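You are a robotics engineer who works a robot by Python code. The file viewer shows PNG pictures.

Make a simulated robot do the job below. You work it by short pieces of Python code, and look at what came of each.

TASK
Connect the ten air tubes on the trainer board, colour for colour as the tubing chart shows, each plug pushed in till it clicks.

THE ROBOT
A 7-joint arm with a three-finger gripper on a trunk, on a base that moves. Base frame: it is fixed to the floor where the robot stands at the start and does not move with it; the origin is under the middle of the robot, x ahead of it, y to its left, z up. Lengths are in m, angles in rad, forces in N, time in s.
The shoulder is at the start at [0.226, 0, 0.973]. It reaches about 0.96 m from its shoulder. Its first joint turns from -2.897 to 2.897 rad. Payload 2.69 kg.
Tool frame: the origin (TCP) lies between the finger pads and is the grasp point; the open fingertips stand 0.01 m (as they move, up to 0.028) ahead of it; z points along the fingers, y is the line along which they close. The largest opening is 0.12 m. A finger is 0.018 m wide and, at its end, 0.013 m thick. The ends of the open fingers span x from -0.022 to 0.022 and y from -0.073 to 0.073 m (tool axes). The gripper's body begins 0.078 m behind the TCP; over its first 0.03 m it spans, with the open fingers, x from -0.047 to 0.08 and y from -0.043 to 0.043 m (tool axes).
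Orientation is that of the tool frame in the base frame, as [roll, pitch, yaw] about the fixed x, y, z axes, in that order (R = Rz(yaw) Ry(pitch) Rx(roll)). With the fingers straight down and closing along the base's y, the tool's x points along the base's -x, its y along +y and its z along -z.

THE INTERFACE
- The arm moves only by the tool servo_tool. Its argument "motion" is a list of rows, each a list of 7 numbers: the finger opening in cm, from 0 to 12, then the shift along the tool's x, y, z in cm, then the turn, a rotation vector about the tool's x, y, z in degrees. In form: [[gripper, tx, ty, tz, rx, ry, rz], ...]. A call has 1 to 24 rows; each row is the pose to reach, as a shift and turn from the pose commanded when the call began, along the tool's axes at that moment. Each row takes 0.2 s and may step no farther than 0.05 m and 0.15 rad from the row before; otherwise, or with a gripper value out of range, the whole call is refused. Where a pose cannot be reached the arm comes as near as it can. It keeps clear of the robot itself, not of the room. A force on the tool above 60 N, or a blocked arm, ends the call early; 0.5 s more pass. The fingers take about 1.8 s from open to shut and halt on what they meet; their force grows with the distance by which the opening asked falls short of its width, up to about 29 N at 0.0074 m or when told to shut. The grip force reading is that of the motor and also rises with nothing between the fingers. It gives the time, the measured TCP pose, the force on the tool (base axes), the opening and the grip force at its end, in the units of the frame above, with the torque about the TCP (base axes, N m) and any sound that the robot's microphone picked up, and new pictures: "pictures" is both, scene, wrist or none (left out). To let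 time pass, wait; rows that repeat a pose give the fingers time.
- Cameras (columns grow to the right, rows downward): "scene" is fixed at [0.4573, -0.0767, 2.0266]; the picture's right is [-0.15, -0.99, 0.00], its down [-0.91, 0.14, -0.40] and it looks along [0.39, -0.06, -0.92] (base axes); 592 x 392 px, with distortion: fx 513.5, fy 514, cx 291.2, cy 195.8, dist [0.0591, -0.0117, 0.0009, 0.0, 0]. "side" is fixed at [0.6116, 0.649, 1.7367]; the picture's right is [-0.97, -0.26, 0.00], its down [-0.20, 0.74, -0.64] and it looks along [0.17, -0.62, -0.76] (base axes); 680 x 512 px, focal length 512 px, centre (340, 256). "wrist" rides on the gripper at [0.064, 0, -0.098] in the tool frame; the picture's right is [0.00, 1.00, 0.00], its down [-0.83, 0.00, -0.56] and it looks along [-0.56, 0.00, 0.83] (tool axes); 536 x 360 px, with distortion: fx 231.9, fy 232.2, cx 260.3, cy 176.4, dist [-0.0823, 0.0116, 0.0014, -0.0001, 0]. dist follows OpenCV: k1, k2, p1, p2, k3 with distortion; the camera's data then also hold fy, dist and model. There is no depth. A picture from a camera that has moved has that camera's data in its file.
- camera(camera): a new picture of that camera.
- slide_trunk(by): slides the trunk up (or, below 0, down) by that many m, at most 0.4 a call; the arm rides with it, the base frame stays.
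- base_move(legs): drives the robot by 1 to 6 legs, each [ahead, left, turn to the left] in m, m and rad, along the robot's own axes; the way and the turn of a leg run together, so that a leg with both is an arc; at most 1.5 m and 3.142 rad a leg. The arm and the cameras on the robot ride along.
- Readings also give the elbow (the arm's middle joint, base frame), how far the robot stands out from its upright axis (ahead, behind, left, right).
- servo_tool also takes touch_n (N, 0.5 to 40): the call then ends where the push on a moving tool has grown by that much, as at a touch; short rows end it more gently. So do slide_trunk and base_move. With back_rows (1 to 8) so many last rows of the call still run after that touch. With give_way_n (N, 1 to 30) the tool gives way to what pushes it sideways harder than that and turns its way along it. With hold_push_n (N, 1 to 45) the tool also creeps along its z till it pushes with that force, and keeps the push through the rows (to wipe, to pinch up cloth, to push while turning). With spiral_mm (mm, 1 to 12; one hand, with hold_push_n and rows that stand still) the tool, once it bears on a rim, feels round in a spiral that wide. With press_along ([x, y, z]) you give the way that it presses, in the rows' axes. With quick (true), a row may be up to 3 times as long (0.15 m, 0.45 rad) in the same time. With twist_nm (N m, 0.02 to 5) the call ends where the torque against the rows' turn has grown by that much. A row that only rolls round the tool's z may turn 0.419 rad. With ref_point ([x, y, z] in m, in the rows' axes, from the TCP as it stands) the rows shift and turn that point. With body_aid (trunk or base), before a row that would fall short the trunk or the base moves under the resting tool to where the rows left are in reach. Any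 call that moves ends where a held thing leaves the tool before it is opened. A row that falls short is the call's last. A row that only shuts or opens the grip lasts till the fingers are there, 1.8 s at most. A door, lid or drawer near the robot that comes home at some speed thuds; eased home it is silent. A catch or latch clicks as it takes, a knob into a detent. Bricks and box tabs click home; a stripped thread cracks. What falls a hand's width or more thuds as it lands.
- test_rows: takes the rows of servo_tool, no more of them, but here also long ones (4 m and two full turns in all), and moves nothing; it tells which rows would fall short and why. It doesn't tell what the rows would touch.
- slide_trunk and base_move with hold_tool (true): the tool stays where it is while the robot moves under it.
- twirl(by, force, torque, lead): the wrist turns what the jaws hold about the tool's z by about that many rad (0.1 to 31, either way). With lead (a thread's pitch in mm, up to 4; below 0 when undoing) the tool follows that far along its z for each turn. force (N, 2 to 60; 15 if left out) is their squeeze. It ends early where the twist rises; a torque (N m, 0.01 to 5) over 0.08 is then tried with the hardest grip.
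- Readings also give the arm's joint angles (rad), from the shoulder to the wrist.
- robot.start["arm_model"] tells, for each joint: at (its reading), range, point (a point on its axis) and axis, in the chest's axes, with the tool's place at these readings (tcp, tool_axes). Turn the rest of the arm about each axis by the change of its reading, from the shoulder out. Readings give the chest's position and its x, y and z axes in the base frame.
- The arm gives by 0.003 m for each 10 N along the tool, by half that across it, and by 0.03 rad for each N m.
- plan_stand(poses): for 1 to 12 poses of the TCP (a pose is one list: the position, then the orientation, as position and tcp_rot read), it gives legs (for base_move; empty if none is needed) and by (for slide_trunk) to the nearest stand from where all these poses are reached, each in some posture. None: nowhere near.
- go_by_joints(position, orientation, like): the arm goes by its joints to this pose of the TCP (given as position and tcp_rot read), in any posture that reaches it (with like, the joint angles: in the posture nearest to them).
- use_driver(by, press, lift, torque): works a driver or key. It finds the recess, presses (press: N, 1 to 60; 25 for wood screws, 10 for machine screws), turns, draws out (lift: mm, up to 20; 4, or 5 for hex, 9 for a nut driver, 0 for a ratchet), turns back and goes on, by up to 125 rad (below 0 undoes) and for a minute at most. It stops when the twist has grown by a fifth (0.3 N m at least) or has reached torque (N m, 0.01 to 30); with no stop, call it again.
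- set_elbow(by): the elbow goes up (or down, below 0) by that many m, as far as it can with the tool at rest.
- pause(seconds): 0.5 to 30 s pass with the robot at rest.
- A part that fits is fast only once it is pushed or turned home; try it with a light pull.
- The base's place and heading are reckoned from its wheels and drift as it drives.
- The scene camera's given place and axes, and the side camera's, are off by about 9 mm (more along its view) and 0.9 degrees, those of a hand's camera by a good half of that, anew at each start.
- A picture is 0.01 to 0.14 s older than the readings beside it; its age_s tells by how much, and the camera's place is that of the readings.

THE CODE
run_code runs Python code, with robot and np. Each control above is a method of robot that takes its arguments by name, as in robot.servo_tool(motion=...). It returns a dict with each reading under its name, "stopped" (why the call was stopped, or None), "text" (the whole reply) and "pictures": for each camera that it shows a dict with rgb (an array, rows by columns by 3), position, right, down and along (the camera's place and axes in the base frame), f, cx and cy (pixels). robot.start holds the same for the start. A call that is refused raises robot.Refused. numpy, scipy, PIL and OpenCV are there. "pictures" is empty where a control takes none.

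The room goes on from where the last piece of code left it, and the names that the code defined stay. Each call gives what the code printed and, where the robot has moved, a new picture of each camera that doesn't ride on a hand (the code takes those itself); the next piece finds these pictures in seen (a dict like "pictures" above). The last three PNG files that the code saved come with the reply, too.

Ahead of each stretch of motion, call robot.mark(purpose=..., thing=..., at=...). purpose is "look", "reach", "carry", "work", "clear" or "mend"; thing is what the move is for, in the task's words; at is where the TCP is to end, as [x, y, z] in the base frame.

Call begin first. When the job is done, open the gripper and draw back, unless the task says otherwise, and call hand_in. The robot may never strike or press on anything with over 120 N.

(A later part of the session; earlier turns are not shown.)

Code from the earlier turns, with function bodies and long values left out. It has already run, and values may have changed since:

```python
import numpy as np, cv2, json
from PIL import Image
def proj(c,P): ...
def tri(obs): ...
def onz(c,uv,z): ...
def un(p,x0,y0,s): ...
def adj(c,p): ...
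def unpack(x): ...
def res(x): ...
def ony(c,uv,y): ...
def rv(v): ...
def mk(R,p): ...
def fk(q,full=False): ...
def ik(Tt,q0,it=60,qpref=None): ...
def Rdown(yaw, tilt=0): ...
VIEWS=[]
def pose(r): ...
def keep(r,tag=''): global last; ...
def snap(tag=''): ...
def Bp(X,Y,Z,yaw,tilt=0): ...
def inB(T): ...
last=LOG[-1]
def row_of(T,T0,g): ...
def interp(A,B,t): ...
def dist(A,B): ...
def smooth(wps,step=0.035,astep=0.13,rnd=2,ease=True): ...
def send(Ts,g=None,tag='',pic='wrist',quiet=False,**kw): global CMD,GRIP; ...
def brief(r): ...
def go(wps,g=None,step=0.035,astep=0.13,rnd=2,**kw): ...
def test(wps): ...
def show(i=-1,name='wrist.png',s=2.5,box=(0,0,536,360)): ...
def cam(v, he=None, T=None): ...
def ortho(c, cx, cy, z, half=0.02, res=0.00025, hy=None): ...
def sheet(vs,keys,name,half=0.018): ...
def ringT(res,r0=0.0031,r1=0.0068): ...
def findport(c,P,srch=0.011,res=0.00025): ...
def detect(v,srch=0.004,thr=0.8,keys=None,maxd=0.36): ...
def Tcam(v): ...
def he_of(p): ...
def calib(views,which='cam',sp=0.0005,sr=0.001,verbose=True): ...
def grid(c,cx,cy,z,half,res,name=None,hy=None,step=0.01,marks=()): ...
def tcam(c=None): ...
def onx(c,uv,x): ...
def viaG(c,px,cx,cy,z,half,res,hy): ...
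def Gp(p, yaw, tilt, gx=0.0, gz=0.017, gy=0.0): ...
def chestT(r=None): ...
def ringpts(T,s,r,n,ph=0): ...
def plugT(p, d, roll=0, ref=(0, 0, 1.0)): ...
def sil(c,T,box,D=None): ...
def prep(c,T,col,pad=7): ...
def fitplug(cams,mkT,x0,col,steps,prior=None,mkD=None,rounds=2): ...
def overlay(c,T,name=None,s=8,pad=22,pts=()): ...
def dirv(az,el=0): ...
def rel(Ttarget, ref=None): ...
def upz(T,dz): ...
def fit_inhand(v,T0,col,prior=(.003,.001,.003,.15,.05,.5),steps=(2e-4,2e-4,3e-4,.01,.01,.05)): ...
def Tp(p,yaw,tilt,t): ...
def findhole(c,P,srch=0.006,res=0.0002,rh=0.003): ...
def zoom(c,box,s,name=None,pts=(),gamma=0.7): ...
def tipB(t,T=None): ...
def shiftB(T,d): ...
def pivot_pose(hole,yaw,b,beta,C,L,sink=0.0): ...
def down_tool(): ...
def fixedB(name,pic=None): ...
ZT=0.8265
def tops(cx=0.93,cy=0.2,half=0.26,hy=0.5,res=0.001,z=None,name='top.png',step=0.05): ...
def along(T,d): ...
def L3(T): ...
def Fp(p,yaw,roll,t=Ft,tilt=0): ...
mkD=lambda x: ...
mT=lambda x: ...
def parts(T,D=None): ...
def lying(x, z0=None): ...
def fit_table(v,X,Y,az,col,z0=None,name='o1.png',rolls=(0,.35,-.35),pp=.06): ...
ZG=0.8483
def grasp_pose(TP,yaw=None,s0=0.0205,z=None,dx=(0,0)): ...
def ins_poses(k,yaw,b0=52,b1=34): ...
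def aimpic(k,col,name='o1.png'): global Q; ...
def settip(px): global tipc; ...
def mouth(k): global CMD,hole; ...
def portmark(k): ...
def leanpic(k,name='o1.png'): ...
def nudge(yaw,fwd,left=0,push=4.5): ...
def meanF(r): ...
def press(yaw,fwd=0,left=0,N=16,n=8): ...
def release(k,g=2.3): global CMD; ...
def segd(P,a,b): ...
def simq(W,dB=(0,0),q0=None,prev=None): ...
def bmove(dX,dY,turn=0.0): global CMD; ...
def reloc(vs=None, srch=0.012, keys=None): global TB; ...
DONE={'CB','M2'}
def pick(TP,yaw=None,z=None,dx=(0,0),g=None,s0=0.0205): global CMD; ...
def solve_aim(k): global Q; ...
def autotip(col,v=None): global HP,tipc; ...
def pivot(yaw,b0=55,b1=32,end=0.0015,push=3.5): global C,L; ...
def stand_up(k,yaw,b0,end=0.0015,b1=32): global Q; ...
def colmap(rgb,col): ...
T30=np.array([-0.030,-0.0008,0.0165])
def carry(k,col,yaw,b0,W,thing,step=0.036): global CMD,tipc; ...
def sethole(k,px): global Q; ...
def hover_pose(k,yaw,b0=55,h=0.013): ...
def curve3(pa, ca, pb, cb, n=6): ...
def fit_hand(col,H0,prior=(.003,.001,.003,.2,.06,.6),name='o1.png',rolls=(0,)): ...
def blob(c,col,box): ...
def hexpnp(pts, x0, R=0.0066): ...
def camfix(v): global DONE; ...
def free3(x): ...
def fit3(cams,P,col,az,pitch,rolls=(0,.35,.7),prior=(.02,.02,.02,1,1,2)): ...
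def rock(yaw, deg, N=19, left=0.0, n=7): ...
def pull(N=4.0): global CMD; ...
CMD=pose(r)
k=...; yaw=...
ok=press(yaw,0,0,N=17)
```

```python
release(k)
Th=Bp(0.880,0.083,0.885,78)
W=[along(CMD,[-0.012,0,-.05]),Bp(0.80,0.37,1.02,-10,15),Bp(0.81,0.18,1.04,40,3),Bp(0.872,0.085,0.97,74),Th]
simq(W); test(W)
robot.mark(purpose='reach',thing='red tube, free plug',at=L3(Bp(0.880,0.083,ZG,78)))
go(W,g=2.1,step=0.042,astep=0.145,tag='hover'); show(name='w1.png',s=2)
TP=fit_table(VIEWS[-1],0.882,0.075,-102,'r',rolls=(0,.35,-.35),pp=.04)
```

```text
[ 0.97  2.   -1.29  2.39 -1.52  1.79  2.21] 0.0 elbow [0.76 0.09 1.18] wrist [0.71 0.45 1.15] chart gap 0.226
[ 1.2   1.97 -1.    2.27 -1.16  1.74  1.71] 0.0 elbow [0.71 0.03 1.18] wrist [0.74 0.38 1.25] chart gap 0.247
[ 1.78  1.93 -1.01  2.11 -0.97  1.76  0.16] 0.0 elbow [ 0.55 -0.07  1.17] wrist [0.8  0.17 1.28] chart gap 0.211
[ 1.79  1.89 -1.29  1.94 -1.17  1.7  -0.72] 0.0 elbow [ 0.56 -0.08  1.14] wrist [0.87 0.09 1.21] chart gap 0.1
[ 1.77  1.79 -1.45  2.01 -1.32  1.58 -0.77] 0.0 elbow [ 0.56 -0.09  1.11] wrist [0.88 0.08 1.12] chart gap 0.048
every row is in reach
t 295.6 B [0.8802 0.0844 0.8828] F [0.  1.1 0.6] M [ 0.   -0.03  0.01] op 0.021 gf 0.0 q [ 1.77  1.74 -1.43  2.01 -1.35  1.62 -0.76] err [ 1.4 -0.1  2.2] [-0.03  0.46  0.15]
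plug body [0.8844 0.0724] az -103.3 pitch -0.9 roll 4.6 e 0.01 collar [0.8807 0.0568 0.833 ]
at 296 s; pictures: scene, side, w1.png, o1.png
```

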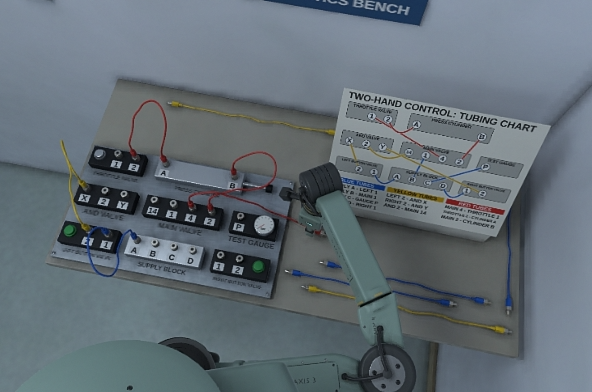

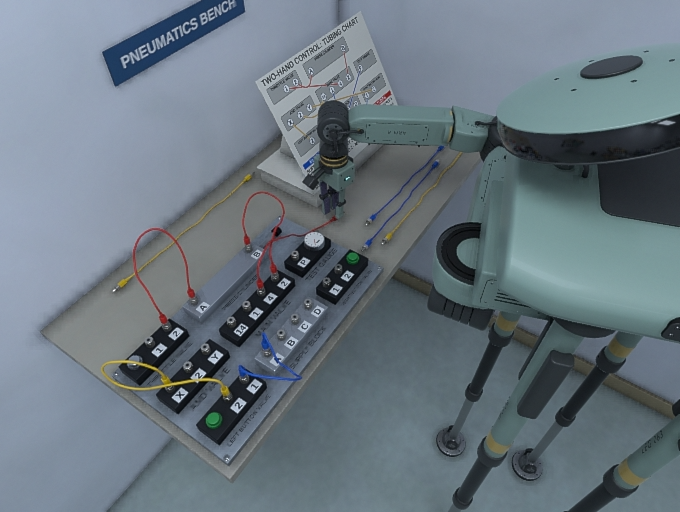

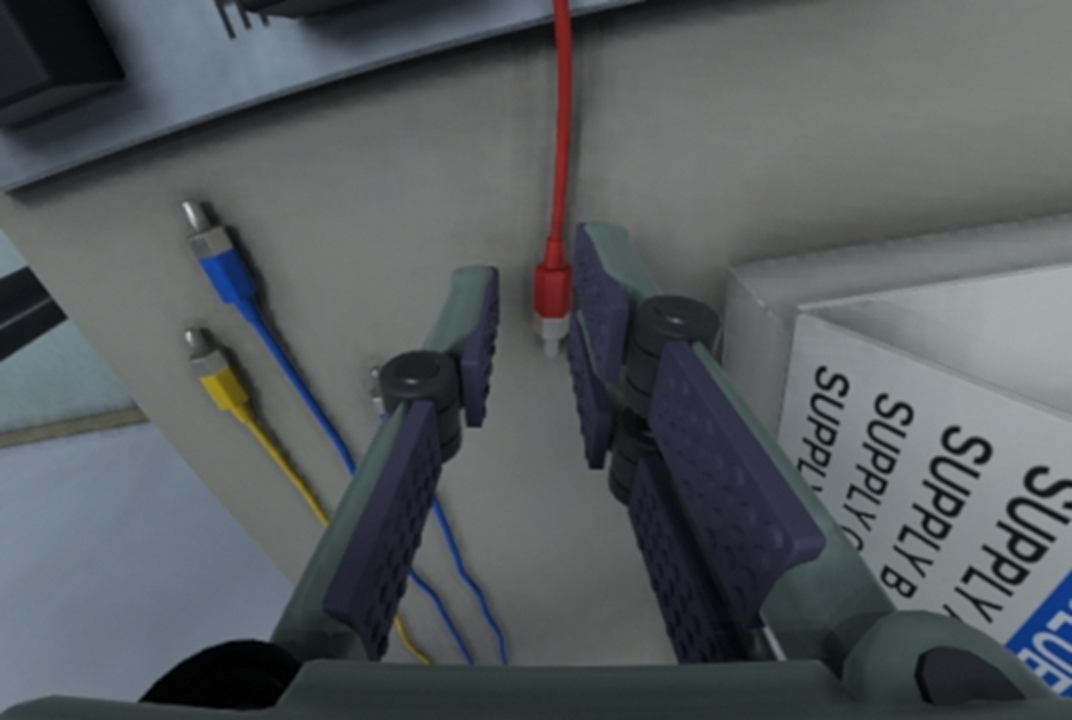

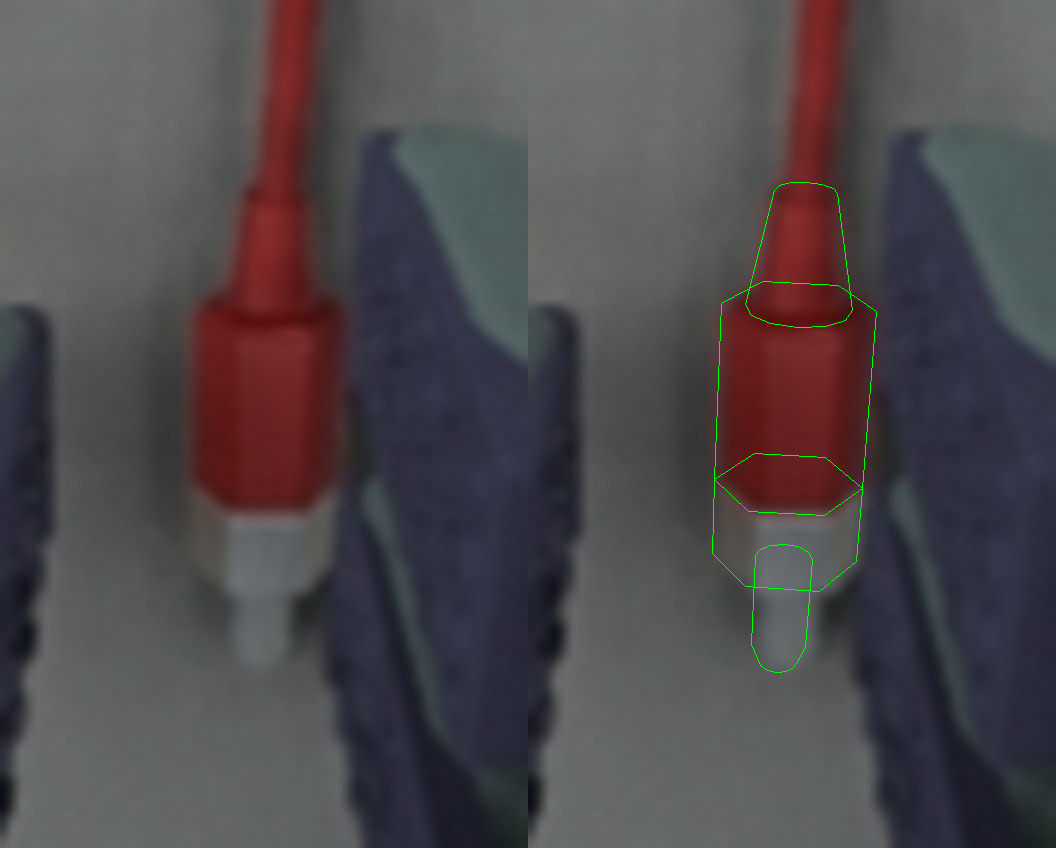

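```python
ok=pick(TP); print(ok)
if ok:
    k='T1'; yaw=-3
    Wc=[Bp(0.875,0.105,0.92,75,0),Bp(0.80,0.22,1.03,45,0),Bp(0.77,0.38,1.08,-5,5),Bp(0.83,0.54,1.06,-25,20),Bp(0.945,0.60,0.995,-10,42)]
    carry(k,'r',yaw,48,Wc,'red tube plug to throttle port 1')
```

```text
down: stopped True dz mm 0.3 F [-0.  -0.2  0.4]
t 299.5 B [0.8854 0.077  0.8485] F [-0.2 -0.2  0.4] M [ 0.02 -0.    0.  ] op 0.0138 gf 14.8 q [ 1.76  1.71 -1.5   2.01 -1.42  1.57 -0.75] err [ 0.  -0.   0.1] [-0. -0.  0.]
   >> None | ['mean force: [-0.04, 0.14, 0.0]']
True
t 306.7 B [0.9755 0.5946 0.9279] F [0.2 0.2 0.1] M [-0.01  0.01 -0.01] op 0.0138 gf 14.5 q [ 0.46  1.92 -1.66  1.88 -2.07  1.59  1.84] err [0.4 0.6 1.9] [ 0.05 -0.39 -0.08]
tipc [-29.5  -0.8  16. ] px [265.6 194.9] slant 1.0 e 0.027
others {} 
hole [0.4 1.8] score 1.13
at 307 s; pictures: scene, side, w1.png, o1.png
```

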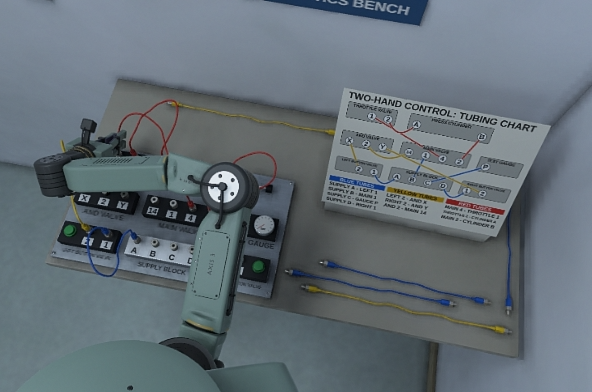

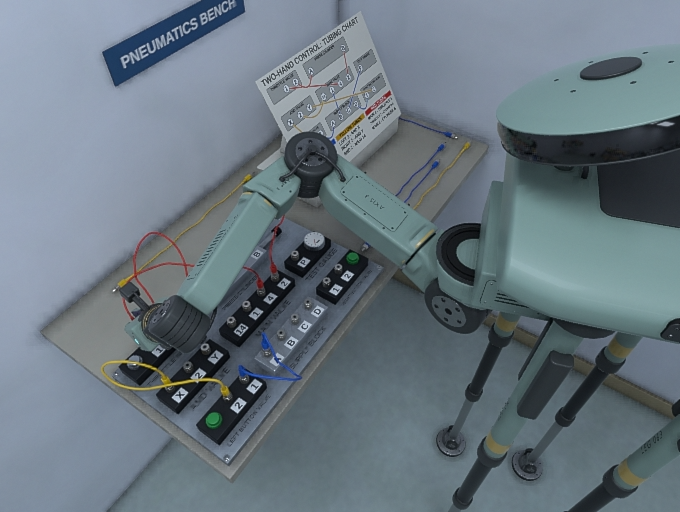

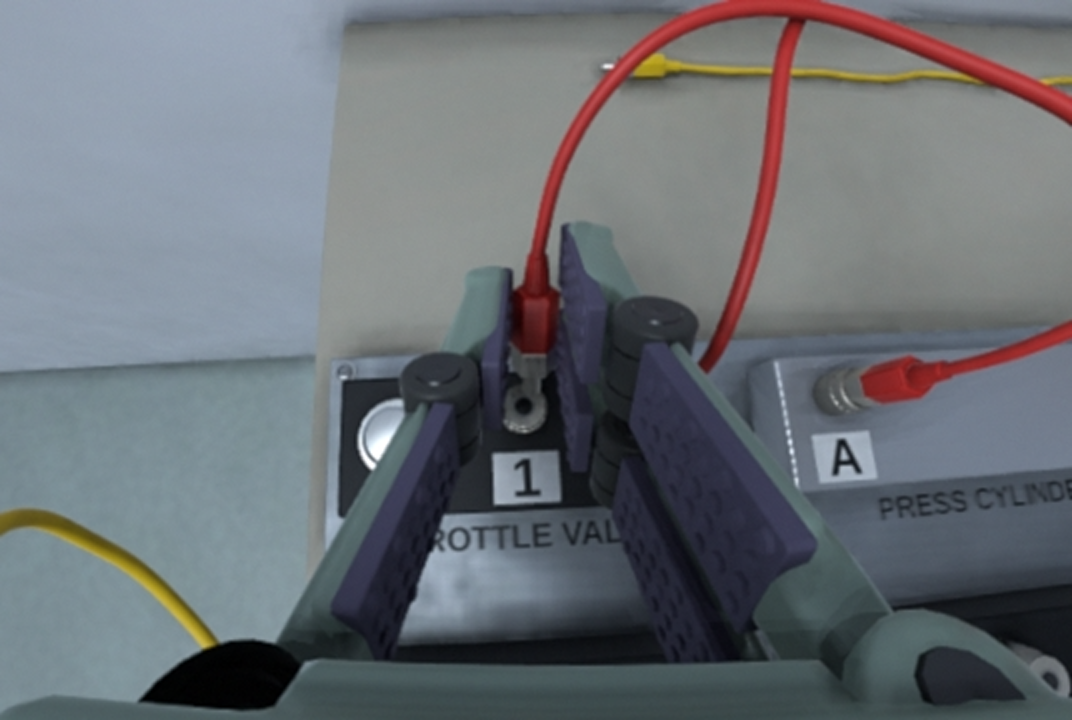

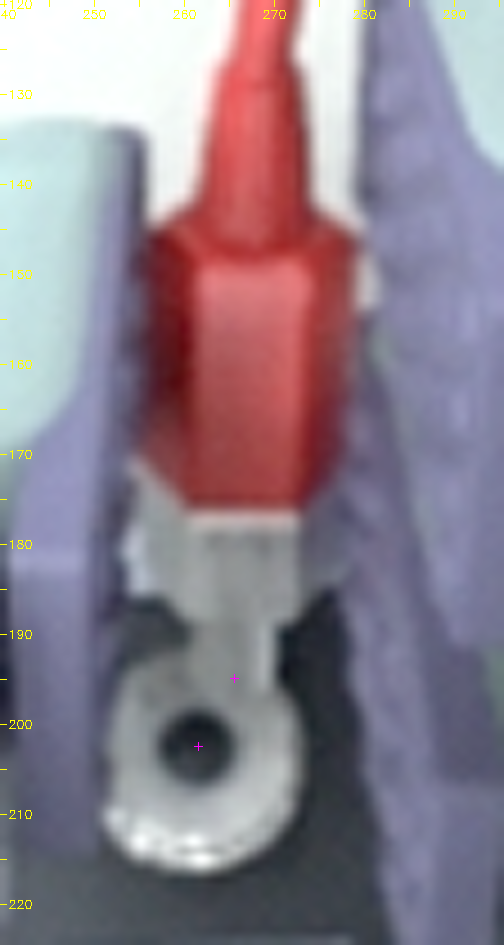

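```python
settip((265.4,194.4))
print(stand_up(k,yaw,48,end=0.0015))
```

```text
tipc [-29.6  -1.   16.5]
cam shift [-0.4 -1.8 -0. ] to go [ -3.3   2.5 -12.4]
mouth: stopped True tip over port top mm -1.3 F [ 1.2 -0.3  0.2] []
pivot: F fwd,left,up [ 3.  -0.6  2.7] op 0.0138 gf 15.0 None []
ports ['A2', 'M14', 'M1'] cam shift [-1.1 -2.1  2.5]
port px, upright top px [[266.0, 163.2], [267.2, 161.5]]
True
at 312 s; pictures: scene, side, o1.png
```

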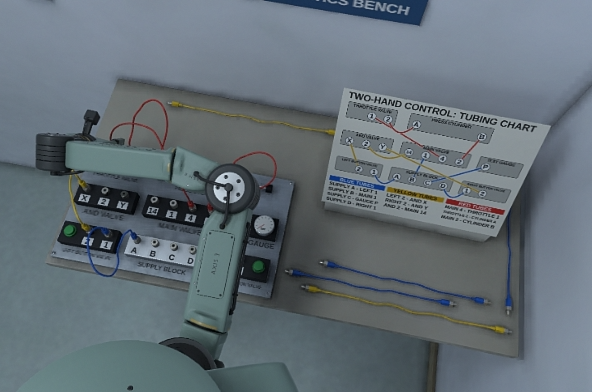

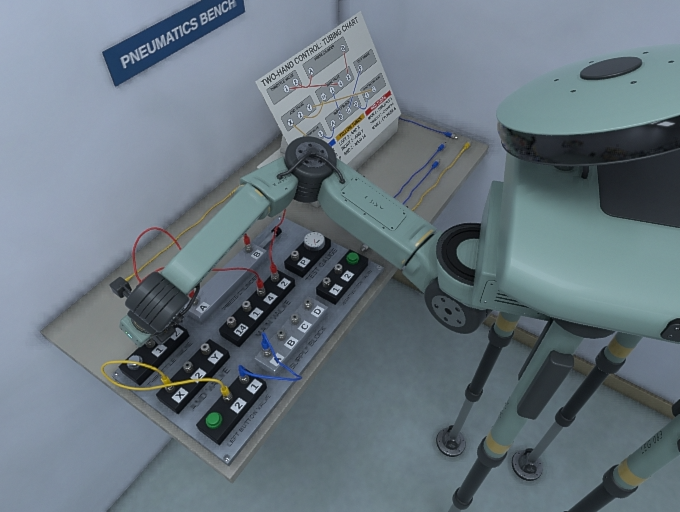

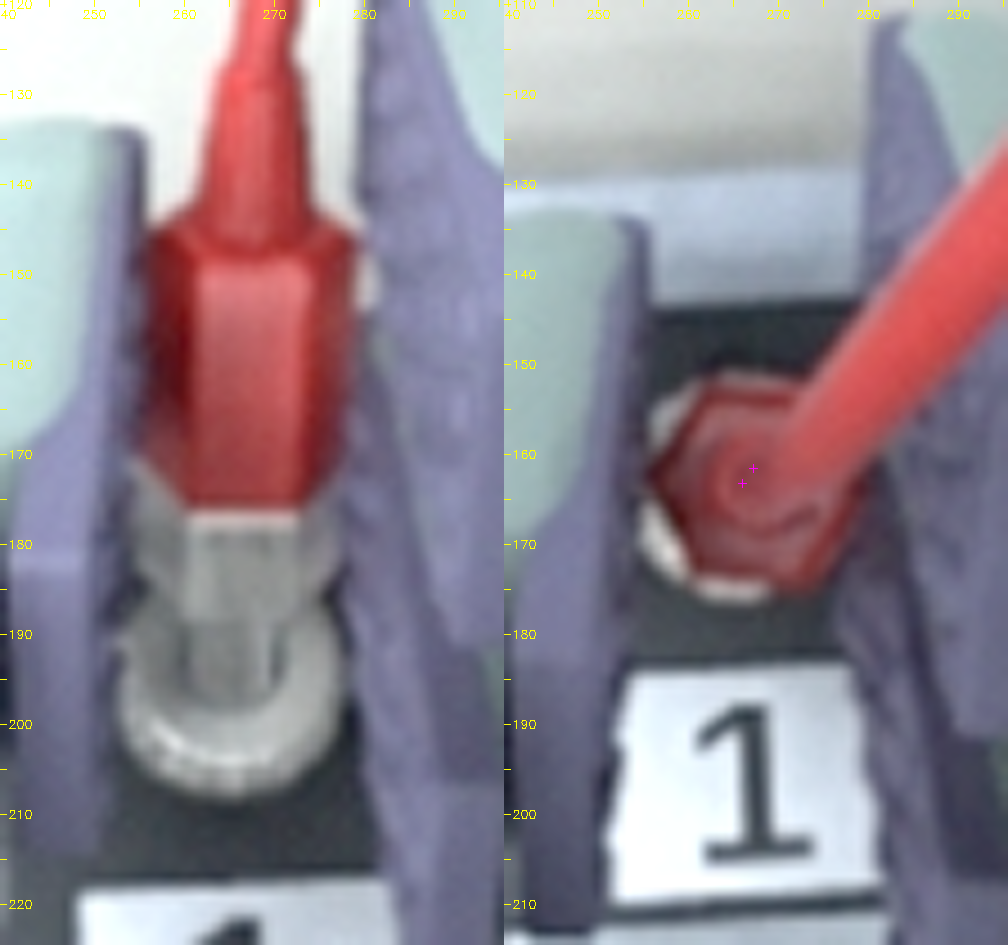

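```python
ok=press(yaw,0.0008,0.0002,N=17)
if ok: print(pull())
leanpic(k); show(name='w1.png',s=2)
```

```text
t 314.3 B [0.9623 0.5975 0.9132] F [ 2.  -1.6 15.7] M [-0.06 -0.08  0.  ] op 0.0138 gf 29.1 q [ 0.47  1.86 -1.58  1.78 -1.85  1.58  1.7 ] err [ 0.  0. -0.] [0. 0. 0.]
   >> None | ['mean force: [0.94, -1.46, 14.5]', 'heard: snap']
sank mm 6.6 C over port 14.0
pull F [ 1.8  0.8 -0.1] rise mm 0.1 []
False
ports ['A2', 'M1'] cam shift [-1.5 -1.4  1.2]
port px, upright top px [[266.0, 163.5], [267.1, 162.6]]
at 315 s; pictures: scene, side, o1.png, w1.png
```

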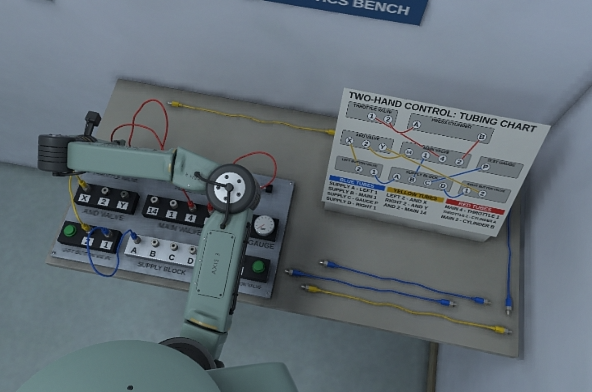

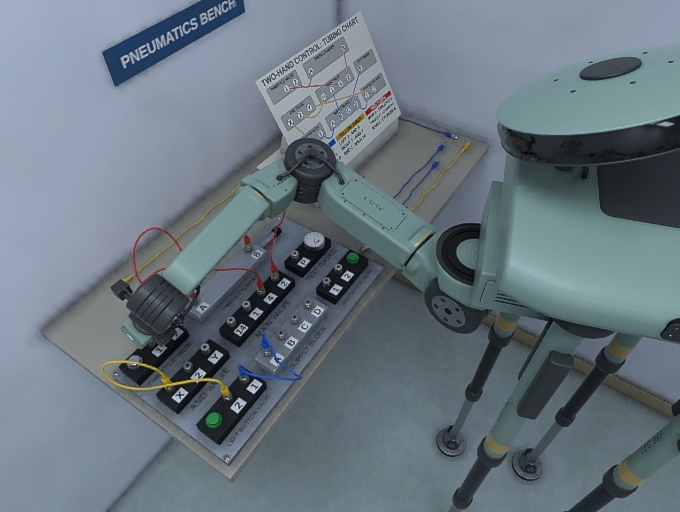

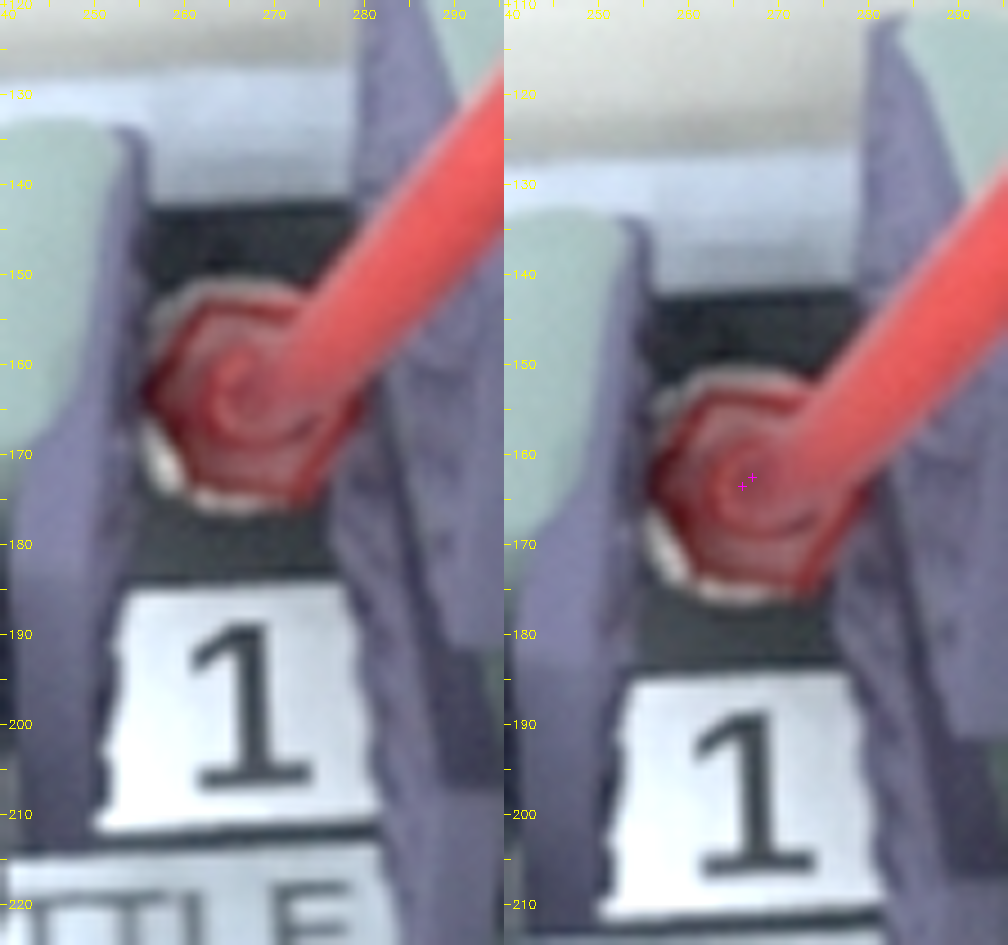

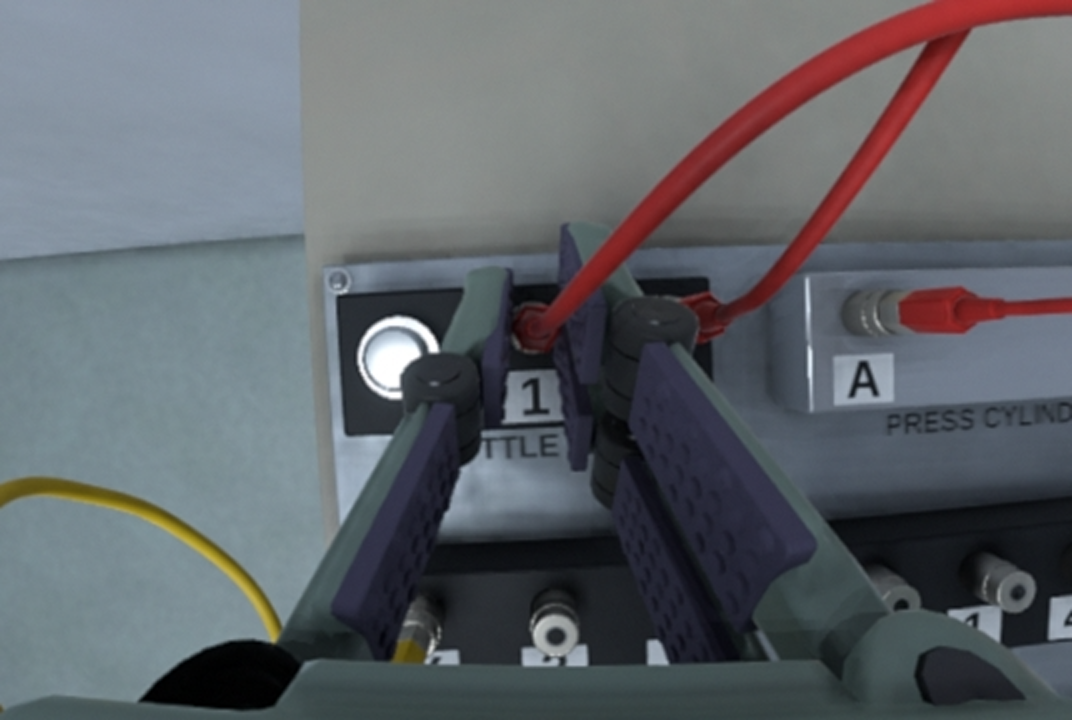

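```python
def pull(N=4.0):
    global CMD
    F=meanF(last)[2]*.3+last['ft_force'][2]*.7; z0=pose(last)[2,3]; d=(F+N)/2050+0.0010
    for it in range(2):
        r=send([upz(CMD,d*.6)]+[upz(CMD,d)]*3,tag='pull',quiet=True)
        f=meanF(r); rise=pose(r)[2,3]-z0; CMD=pose(r)
        print('pull F',np.round(f,1),'rise mm',round(rise*1000,1),[l for l in r['text'].split('\n') if 'heard' in l])
        if f[2]<-2.0 or rise>0.003: break
        d=0.0016
    return f[2]<-2.0 and rise<0.003
z0=pose(last)[2,3]; r=send([upz(CMD,0.0017)]*3,tag='pull',quiet=True); F=meanF(r); print(F,(pose(r)[2,3]-z0)*1000); CMD=pose(r)
cs=fixedB('scene'); cd=fixedB('side')
Image.fromarray(np.hstack([zoom(cs,(380,0,460,60),6,gamma=1),zoom(cd,(200,0,280,60),6,gamma=1)])).save('o1.png')
```

```text
[-0.3651  0.0721 -4.39  ] -0.19999999999997797
at 316 s; pictures: scene, side, o1.png
```

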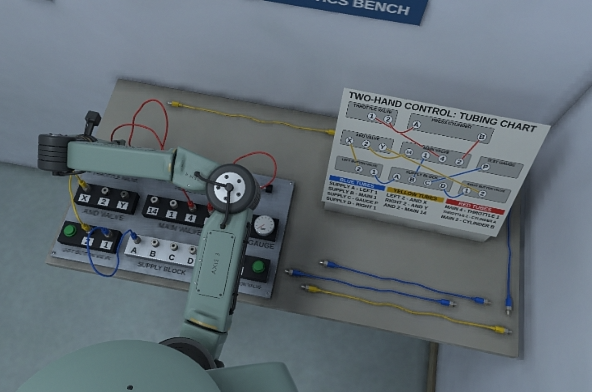

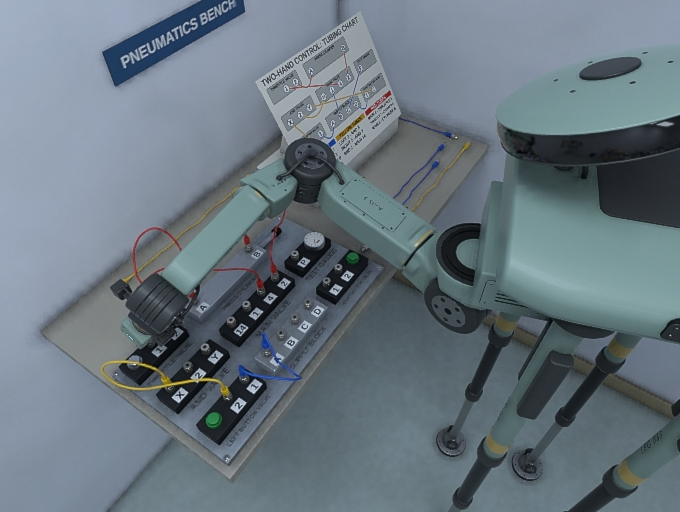

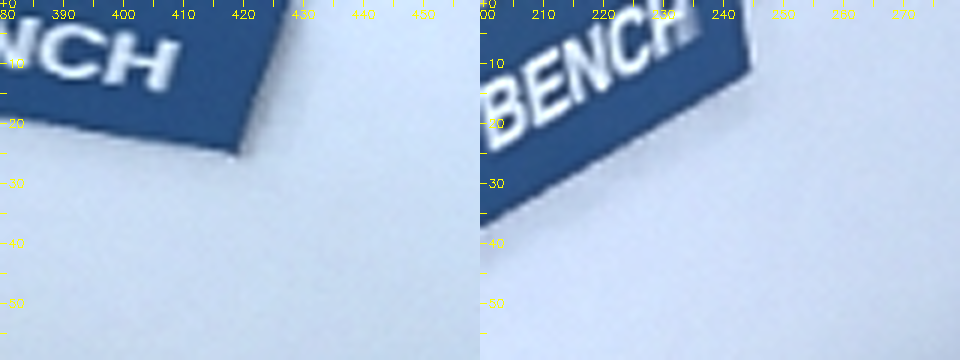

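```python
DONE.add('T1')
print(tri([(cs,(419,25.2)),(cd,(244.8,11))]))
sh=inB(chestT()@mk(np.eye(3),[.1,0,0]))[:3,3]; print('shoulder',sh, last['robot x, y, heading'])
print([l for l in last['text'].split('\n') if 'stands out' in l or 'ahead' in l])
print(last['text'])
tipc=T30.copy(); C=np.array([-0.005,-0.0010,0.0165]); L=0.025
def reachT(T,dB=(0,0),q0=None):
    simq([T],dB=dB,q0=q0,prev=T)
q0=[0.45,1.87,-1.78,1.06,-1.21,1.54,2.48]
for dB in [(0,0),(0.03,0.05),(0.02,0.10),(0.05,0.05),(0.06,0),(0.02,0.15)]:
    print(dB); reachT(Bp(1.158,0.51,ZG,-90),dB,q0)
    for yy in (-10,-25): simq(ins_poses('M14',yy,48,32)[1:2],dB=dB,q0=[0.71,1.95,-1.56,2.38,-1.98,1.79,2.17],prev=ins_poses('M14',yy,48,32)[1])
```

```text
(array([ 1.2074, -0.0468,  1.2163]), [np.float64(0.0013998189447021966), np.float64(0.0013998189447026695)])
shoulder [0.4802 0.2533 1.0214] [0.3071, 0.0861, -0.001]
['stands out: [0.824, 0.306, 0.306, 0.306]']
clock: 315.9
position: [1.1044, 0.2487, 0.9131]
tcp_rot: [3.139, -0.55, -0.387]
ft_force: [-0.5, 0.1, -5.5]
mean force: [-0.32, 0.19, -4.39]
wrist_torque: [-0.02, 0.01, -0.02]
opening: 0.0138
finger_force: 28.8
joint angles: [0.471, 1.857, -1.571, 1.77, -1.836, 1.581, 1.689]
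elbow: [0.8573, -0.0395, 1.1241]
joints allow a turn about the tool's z of: [1.396, -4.712]
trunk travel left (down, up): [-0.599, 0.014]
robot x, y, heading: [0.3071, 0.0861, -0.001]
stands out: [0.824, 0.306, 0.306, 0.306]
chest position: [0.4347, 0.0841, 1.0214]
chest axes: [[1.0, 0.0004, -0.0005], [-0.0004, 1.0, -0.0001], [0.0005, 0.0001, 1.0]]
(0, 0)
[ 0.04  1.66 -1.65  0.13 -1.49  1.65  2.  ] 0.0036 elbow [0.81 0.39 1.05] wrist [1.15 0.51 1.08] chart gap 0.275
[ 0.71  1.96 -1.55  2.38 -1.98  1.79  2.17] 0.0 elbow [0.8  0.16 1.16] wrist [0.7  0.5  1.07] chart gap 0.204
[ 0.59  2.03 -1.63  2.26 -1.81  1.87  2.38] 0.0 elbow [0.8  0.21 1.18] wrist [0.71 0.54 1.07] chart gap 0.229
(0.03, 0.05)
[ 0.47  1.73 -1.69  0.87 -1.37  1.58  2.31] 0.0 elbow [0.87 0.29 1.07] wrist [1.16 0.51 1.08] chart gap 0.197
[ 0.86  1.97 -1.48  2.55 -1.95  1.8   2.2 ] 0.0 elbow [0.82 0.17 1.16] wrist [0.7  0.5  1.07] chart gap 0.198
[ 0.73  2.04 -1.56  2.44 -1.78  1.88  2.44] 0.0 elbow [0.82 0.22 1.18] wrist [0.71 0.54 1.07] chart gap 0.222
(0.02, 0.1)
[ 0.56  1.73 -1.69  0.9  -1.37  1.58  2.25] 0.0 elbow [0.86 0.31 1.07] wrist [1.16 0.51 1.08] chart gap 0.217
[ 1.08  1.93 -1.44  2.57 -2.01  1.75  2.09] 0.0296 elbow [0.77 0.15 1.15] wrist [0.72 0.5  1.08] chart gap 0.222
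[ 0.92  2.01 -1.51  2.52 -1.85  1.85  2.35] 0.0 elbow [0.79 0.2  1.18] wrist [0.71 0.54 1.07] chart gap 0.237
(0.05, 0.05)
[ 0.53  1.75 -1.69  1.01 -1.36  1.56  2.39] 0.0 elbow [0.89 0.27 1.08] wrist [1.16 0.51 1.08] chart gap 0.172
[ 0.83  1.99 -1.47  2.57 -1.9   1.82  2.27] 0.012 elbow [0.84 0.18 1.17] wrist [0.71 0.5  1.08] chart gap 0.189
[ 0.7   2.05 -1.55  2.47 -1.73  1.9   2.51] 0.0 elbow [0.84 0.22 1.19] wrist [0.71 0.54 1.07] chart gap 0.215
(0.06, 0)
[ 0.42  1.74 -1.7   0.96 -1.35  1.56  2.43] 0.0 elbow [0.9  0.26 1.08] wrist [1.16 0.51 1.08] chart gap 0.156
[ 0.63  2.01 -1.52  2.49 -1.85  1.85  2.35] 0.0 elbow [0.86 0.19 1.18] wrist [0.7  0.5  1.07] chart gap 0.179
[ 0.51  2.07 -1.6   2.36 -1.68  1.91  2.56] 0.0 elbow [0.86 0.23 1.19] wrist [0.71 0.54 1.07] chart gap 0.208
(0.02, 0.15)
[ 0.67  1.73 -1.68  0.97 -1.37  1.57  2.21] 0.0 elbow [0.85 0.32 1.08] wrist [1.16 0.51 1.08] chart gap 0.231
[ 1.31  1.88 -1.39  2.57 -2.06  1.68  1.95] 0.0687 elbow [0.72 0.14 1.14] wrist [0.75 0.5  1.09] chart gap 0.254
[ 1.13  1.98 -1.46  2.57 -1.91  1.82  2.26] 0.0208 elbow [0.76 0.2  1.17] wrist [0.73 0.54 1.08] chart gap 0.257
at 316 s; pictures: none, as the robot has not moved
```

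```python
release('T1')
W=[along(CMD,[-0.012,0,-.05]),Bp(0.905,0.595,1.02,-10,25),Bp(0.93,0.56,1.09,-40,15)]
simq(W); test(W)
go(W,g=2.1,step=0.042,astep=0.145,tag='up',pic=None)
robot.mark(purpose='reach',thing='yellow tube, left plug',at=L3(Bp(1.158,0.51,ZG,-90)))
bmove(0.05,0.02); show(name='w1.png',s=2)
try: reloc()
except Exception as e: print('reloc failed',e)
cs=fixedB('scene'); cd=fixedB('side')
Image.fromarray(np.hstack([zoom(cs,(80,80,220,220),5,gamma=1),zoom(cd,(90,200,230,340),5,gamma=1)])).save('o1.png')
```

```text
[ 0.47  1.9  -1.48  1.83 -1.77  1.68  1.74] 0.0 elbow [0.82 0.25 1.14] wrist [0.8  0.61 1.15] chart gap 0.205
[ 0.44  1.99 -1.38  1.69 -1.56  1.79  1.76] 0.0 elbow [0.81 0.26 1.17] wrist [0.81 0.61 1.23] chart gap 0.224
[ 0.41  2.11 -1.41  1.34 -1.31  1.94  2.  ] 0.0 elbow [0.79 0.27 1.21] wrist [0.88 0.6  1.32] chart gap 0.257
every row is in reach
t 318.8 B [0.9289 0.5586 1.0882] F [-0.2 -0.4  0.3] M [-0.05  0.03  0.01] op 0.021 gf 0.1 q [ 0.4   2.06 -1.36  1.35 -1.37  1.99  2.02] err [-0.4  1.7  1.8] [0.03 0.3  0.01]
t 319.9 B [0.979  0.5788 1.089 ] F [-0.6 -1.   0.1] M [0.01 0.01 0.01] op 0.021 gf 0.0 q [ 0.4   2.06 -1.36  1.35 -1.37  1.99  2.02] err [-0.  0.  0.] [0. 0. 0.]
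[0.3588, 0.0878, -0.0] shoulder [0.5291 0.2735 1.0218]
reloc n 1 shift mm [3.  2.2] yaw deg 0.0 scale 0.0 rms 0.0
at 320 s; pictures: scene, side, w1.png, o1.png
```

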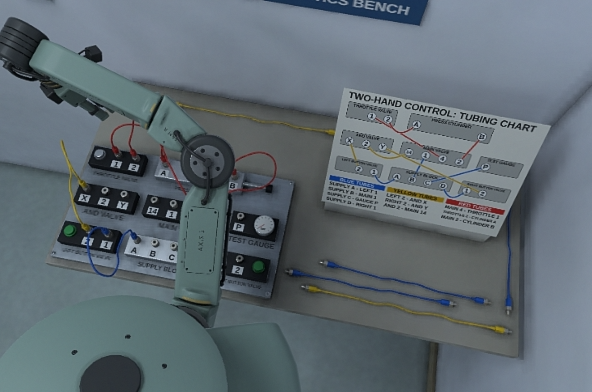

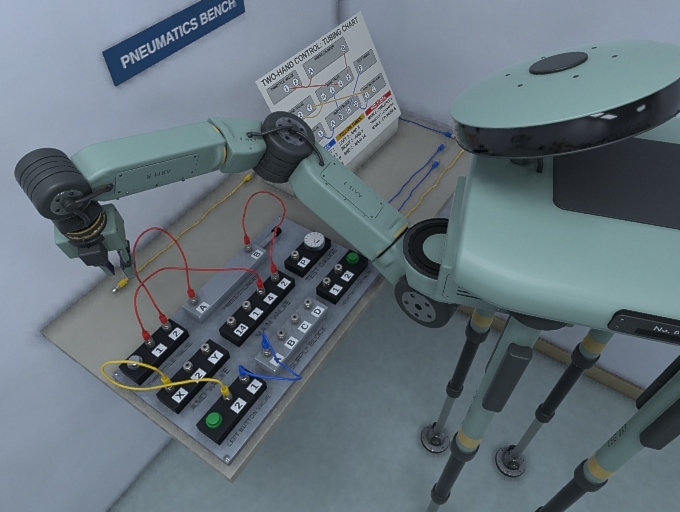

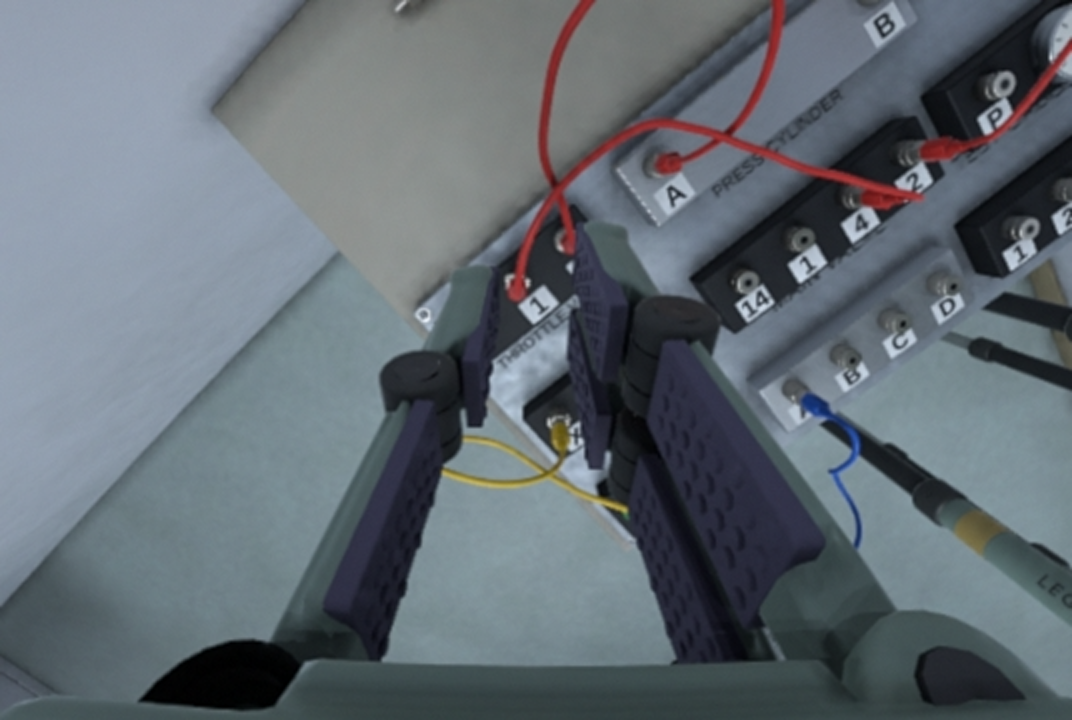

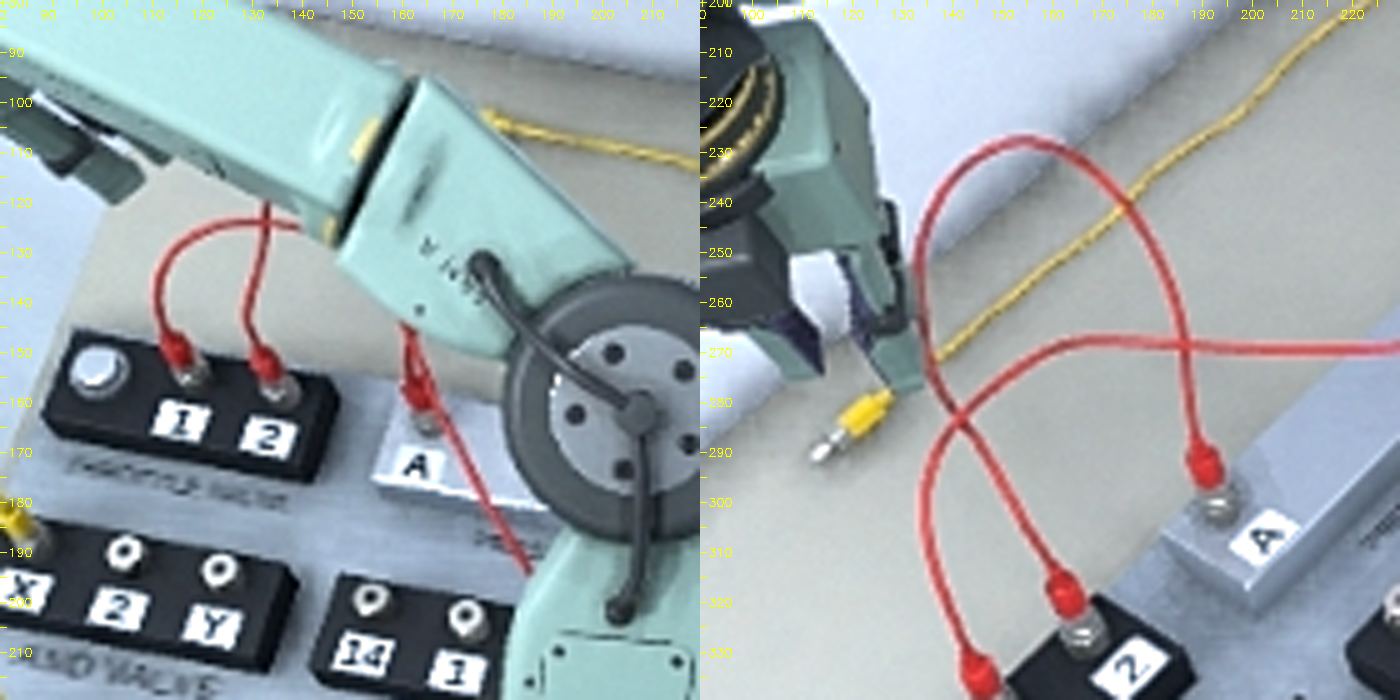

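```python
curve3([(135,115),(142,102),(152,99),(163,106),(166,125)],cs,[(162,317),(150,298),(140,280),(134,260),(135,242),(143,231),(155,227),(167,232),(178,246),(185,262),(190,292)],cd)
def lean(T,deg,gz=0.017):
    # roll about the tool's x through the plug's axis; deg>0 leans the hand to the two-finger side (+y)
    return along(along(T,[0,0,gz])@mk(rv([np.radians(deg),0,0]),[0,0,0]),[0,0,-gz])
Th=lean(Bp(1.158,0.5095,0.887,-90),5); print(inB(along(Th,[0,0,-0.237]))[:3,3])
W=[Bp(1.07,0.56,1.09,-65,5),lean(Bp(1.155,0.525,1.03,-88),7),Th]
simq(W+[upz(Th,-.037)]); test(W+[upz(Th,-.037)])
```

```text
(135, 115) [[1.012, 0.534, 0.999], [0.954, 0.487, 1.105]]
(142, 102) [[1.027, 0.513, 1.037], [1.0, 0.492, 1.083]]
(152, 99) [[1.047, 0.499, 1.024], [1.029, 0.486, 1.054]]
(163, 106) [[1.082, 0.501, 0.943], [1.02, 0.46, 1.049]]
(166, 125) [[1.074, 0.509, 0.864], [0.992, 0.451, 1.018]]
[1.1359 0.5095 1.123 ]
[ 0.28  2.08 -1.58  0.83 -1.26  1.94  2.06] 0.0 elbow [0.84 0.32 1.2 ] wrist [1.06 0.58 1.32] chart gap 0.262
[ 0.36  1.95 -1.56  0.78 -1.39  1.76  2.32] 0.0 elbow [0.86 0.3  1.16] wrist [1.12 0.52 1.26] chart gap 0.235
[ 0.49  1.77 -1.62  1.02 -1.44  1.58  2.45] 0.0 elbow [0.88 0.26 1.09] wrist [1.14 0.51 1.12] chart gap 0.167
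[ 0.5   1.72 -1.64  1.06 -1.47  1.53  2.47] 0.0 elbow [0.88 0.25 1.07] wrist [1.14 0.51 1.08] chart gap 0.156
every row is in reach
at 320 s; pictures: scene, side
```

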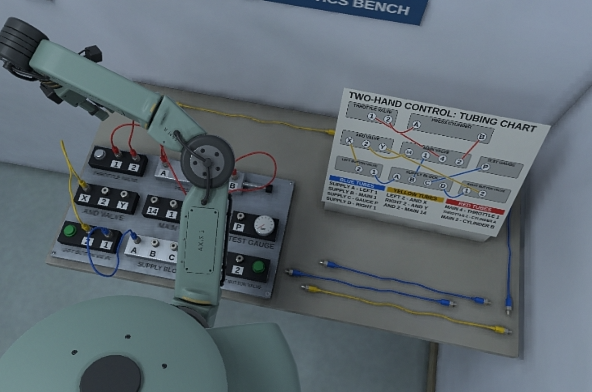

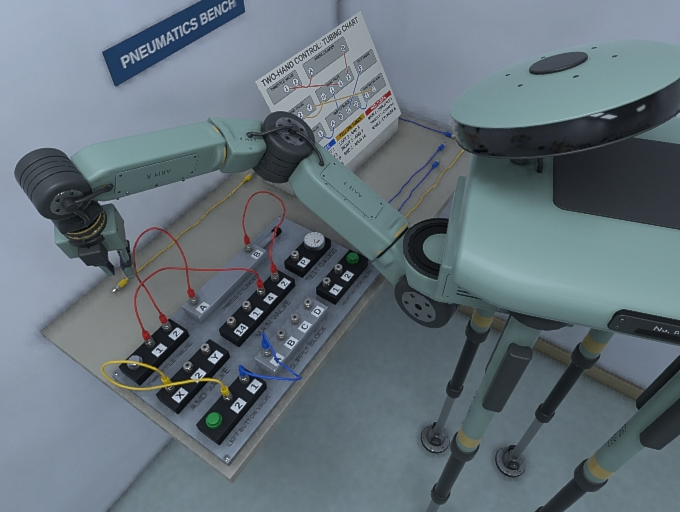

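```python
go(W,g=2.0,step=0.036,astep=0.145,tag='hover'); show(name='w1.png',s=2)
print([l for l in last['text'].split('\n') if 'stands out' in l])
TP=fit_table(VIEWS[-1],1.158,0.514,90,'y',rolls=(0,),pp=.02)
```

```text
t 322.5 B [1.1562 0.5084 0.8846] F [-0.7 -0.6  0. ] M [-0.02  0.02  0.01] op 0.021 gf 0.1 q [ 0.48  1.74 -1.56  1.02 -1.5   1.61  2.45] err [1.1 0.5 2.3] [ 0.02  0.28 -0.05]
['stands out: [0.941, 0.306, 0.306, 0.306]']
plug body [1.1623 0.5143] az 90.8 pitch 0.1 roll 1.9 e 0.004 collar [1.1621 0.5303 0.8326]
at 323 s; pictures: scene, side, w1.png, o1.png
```

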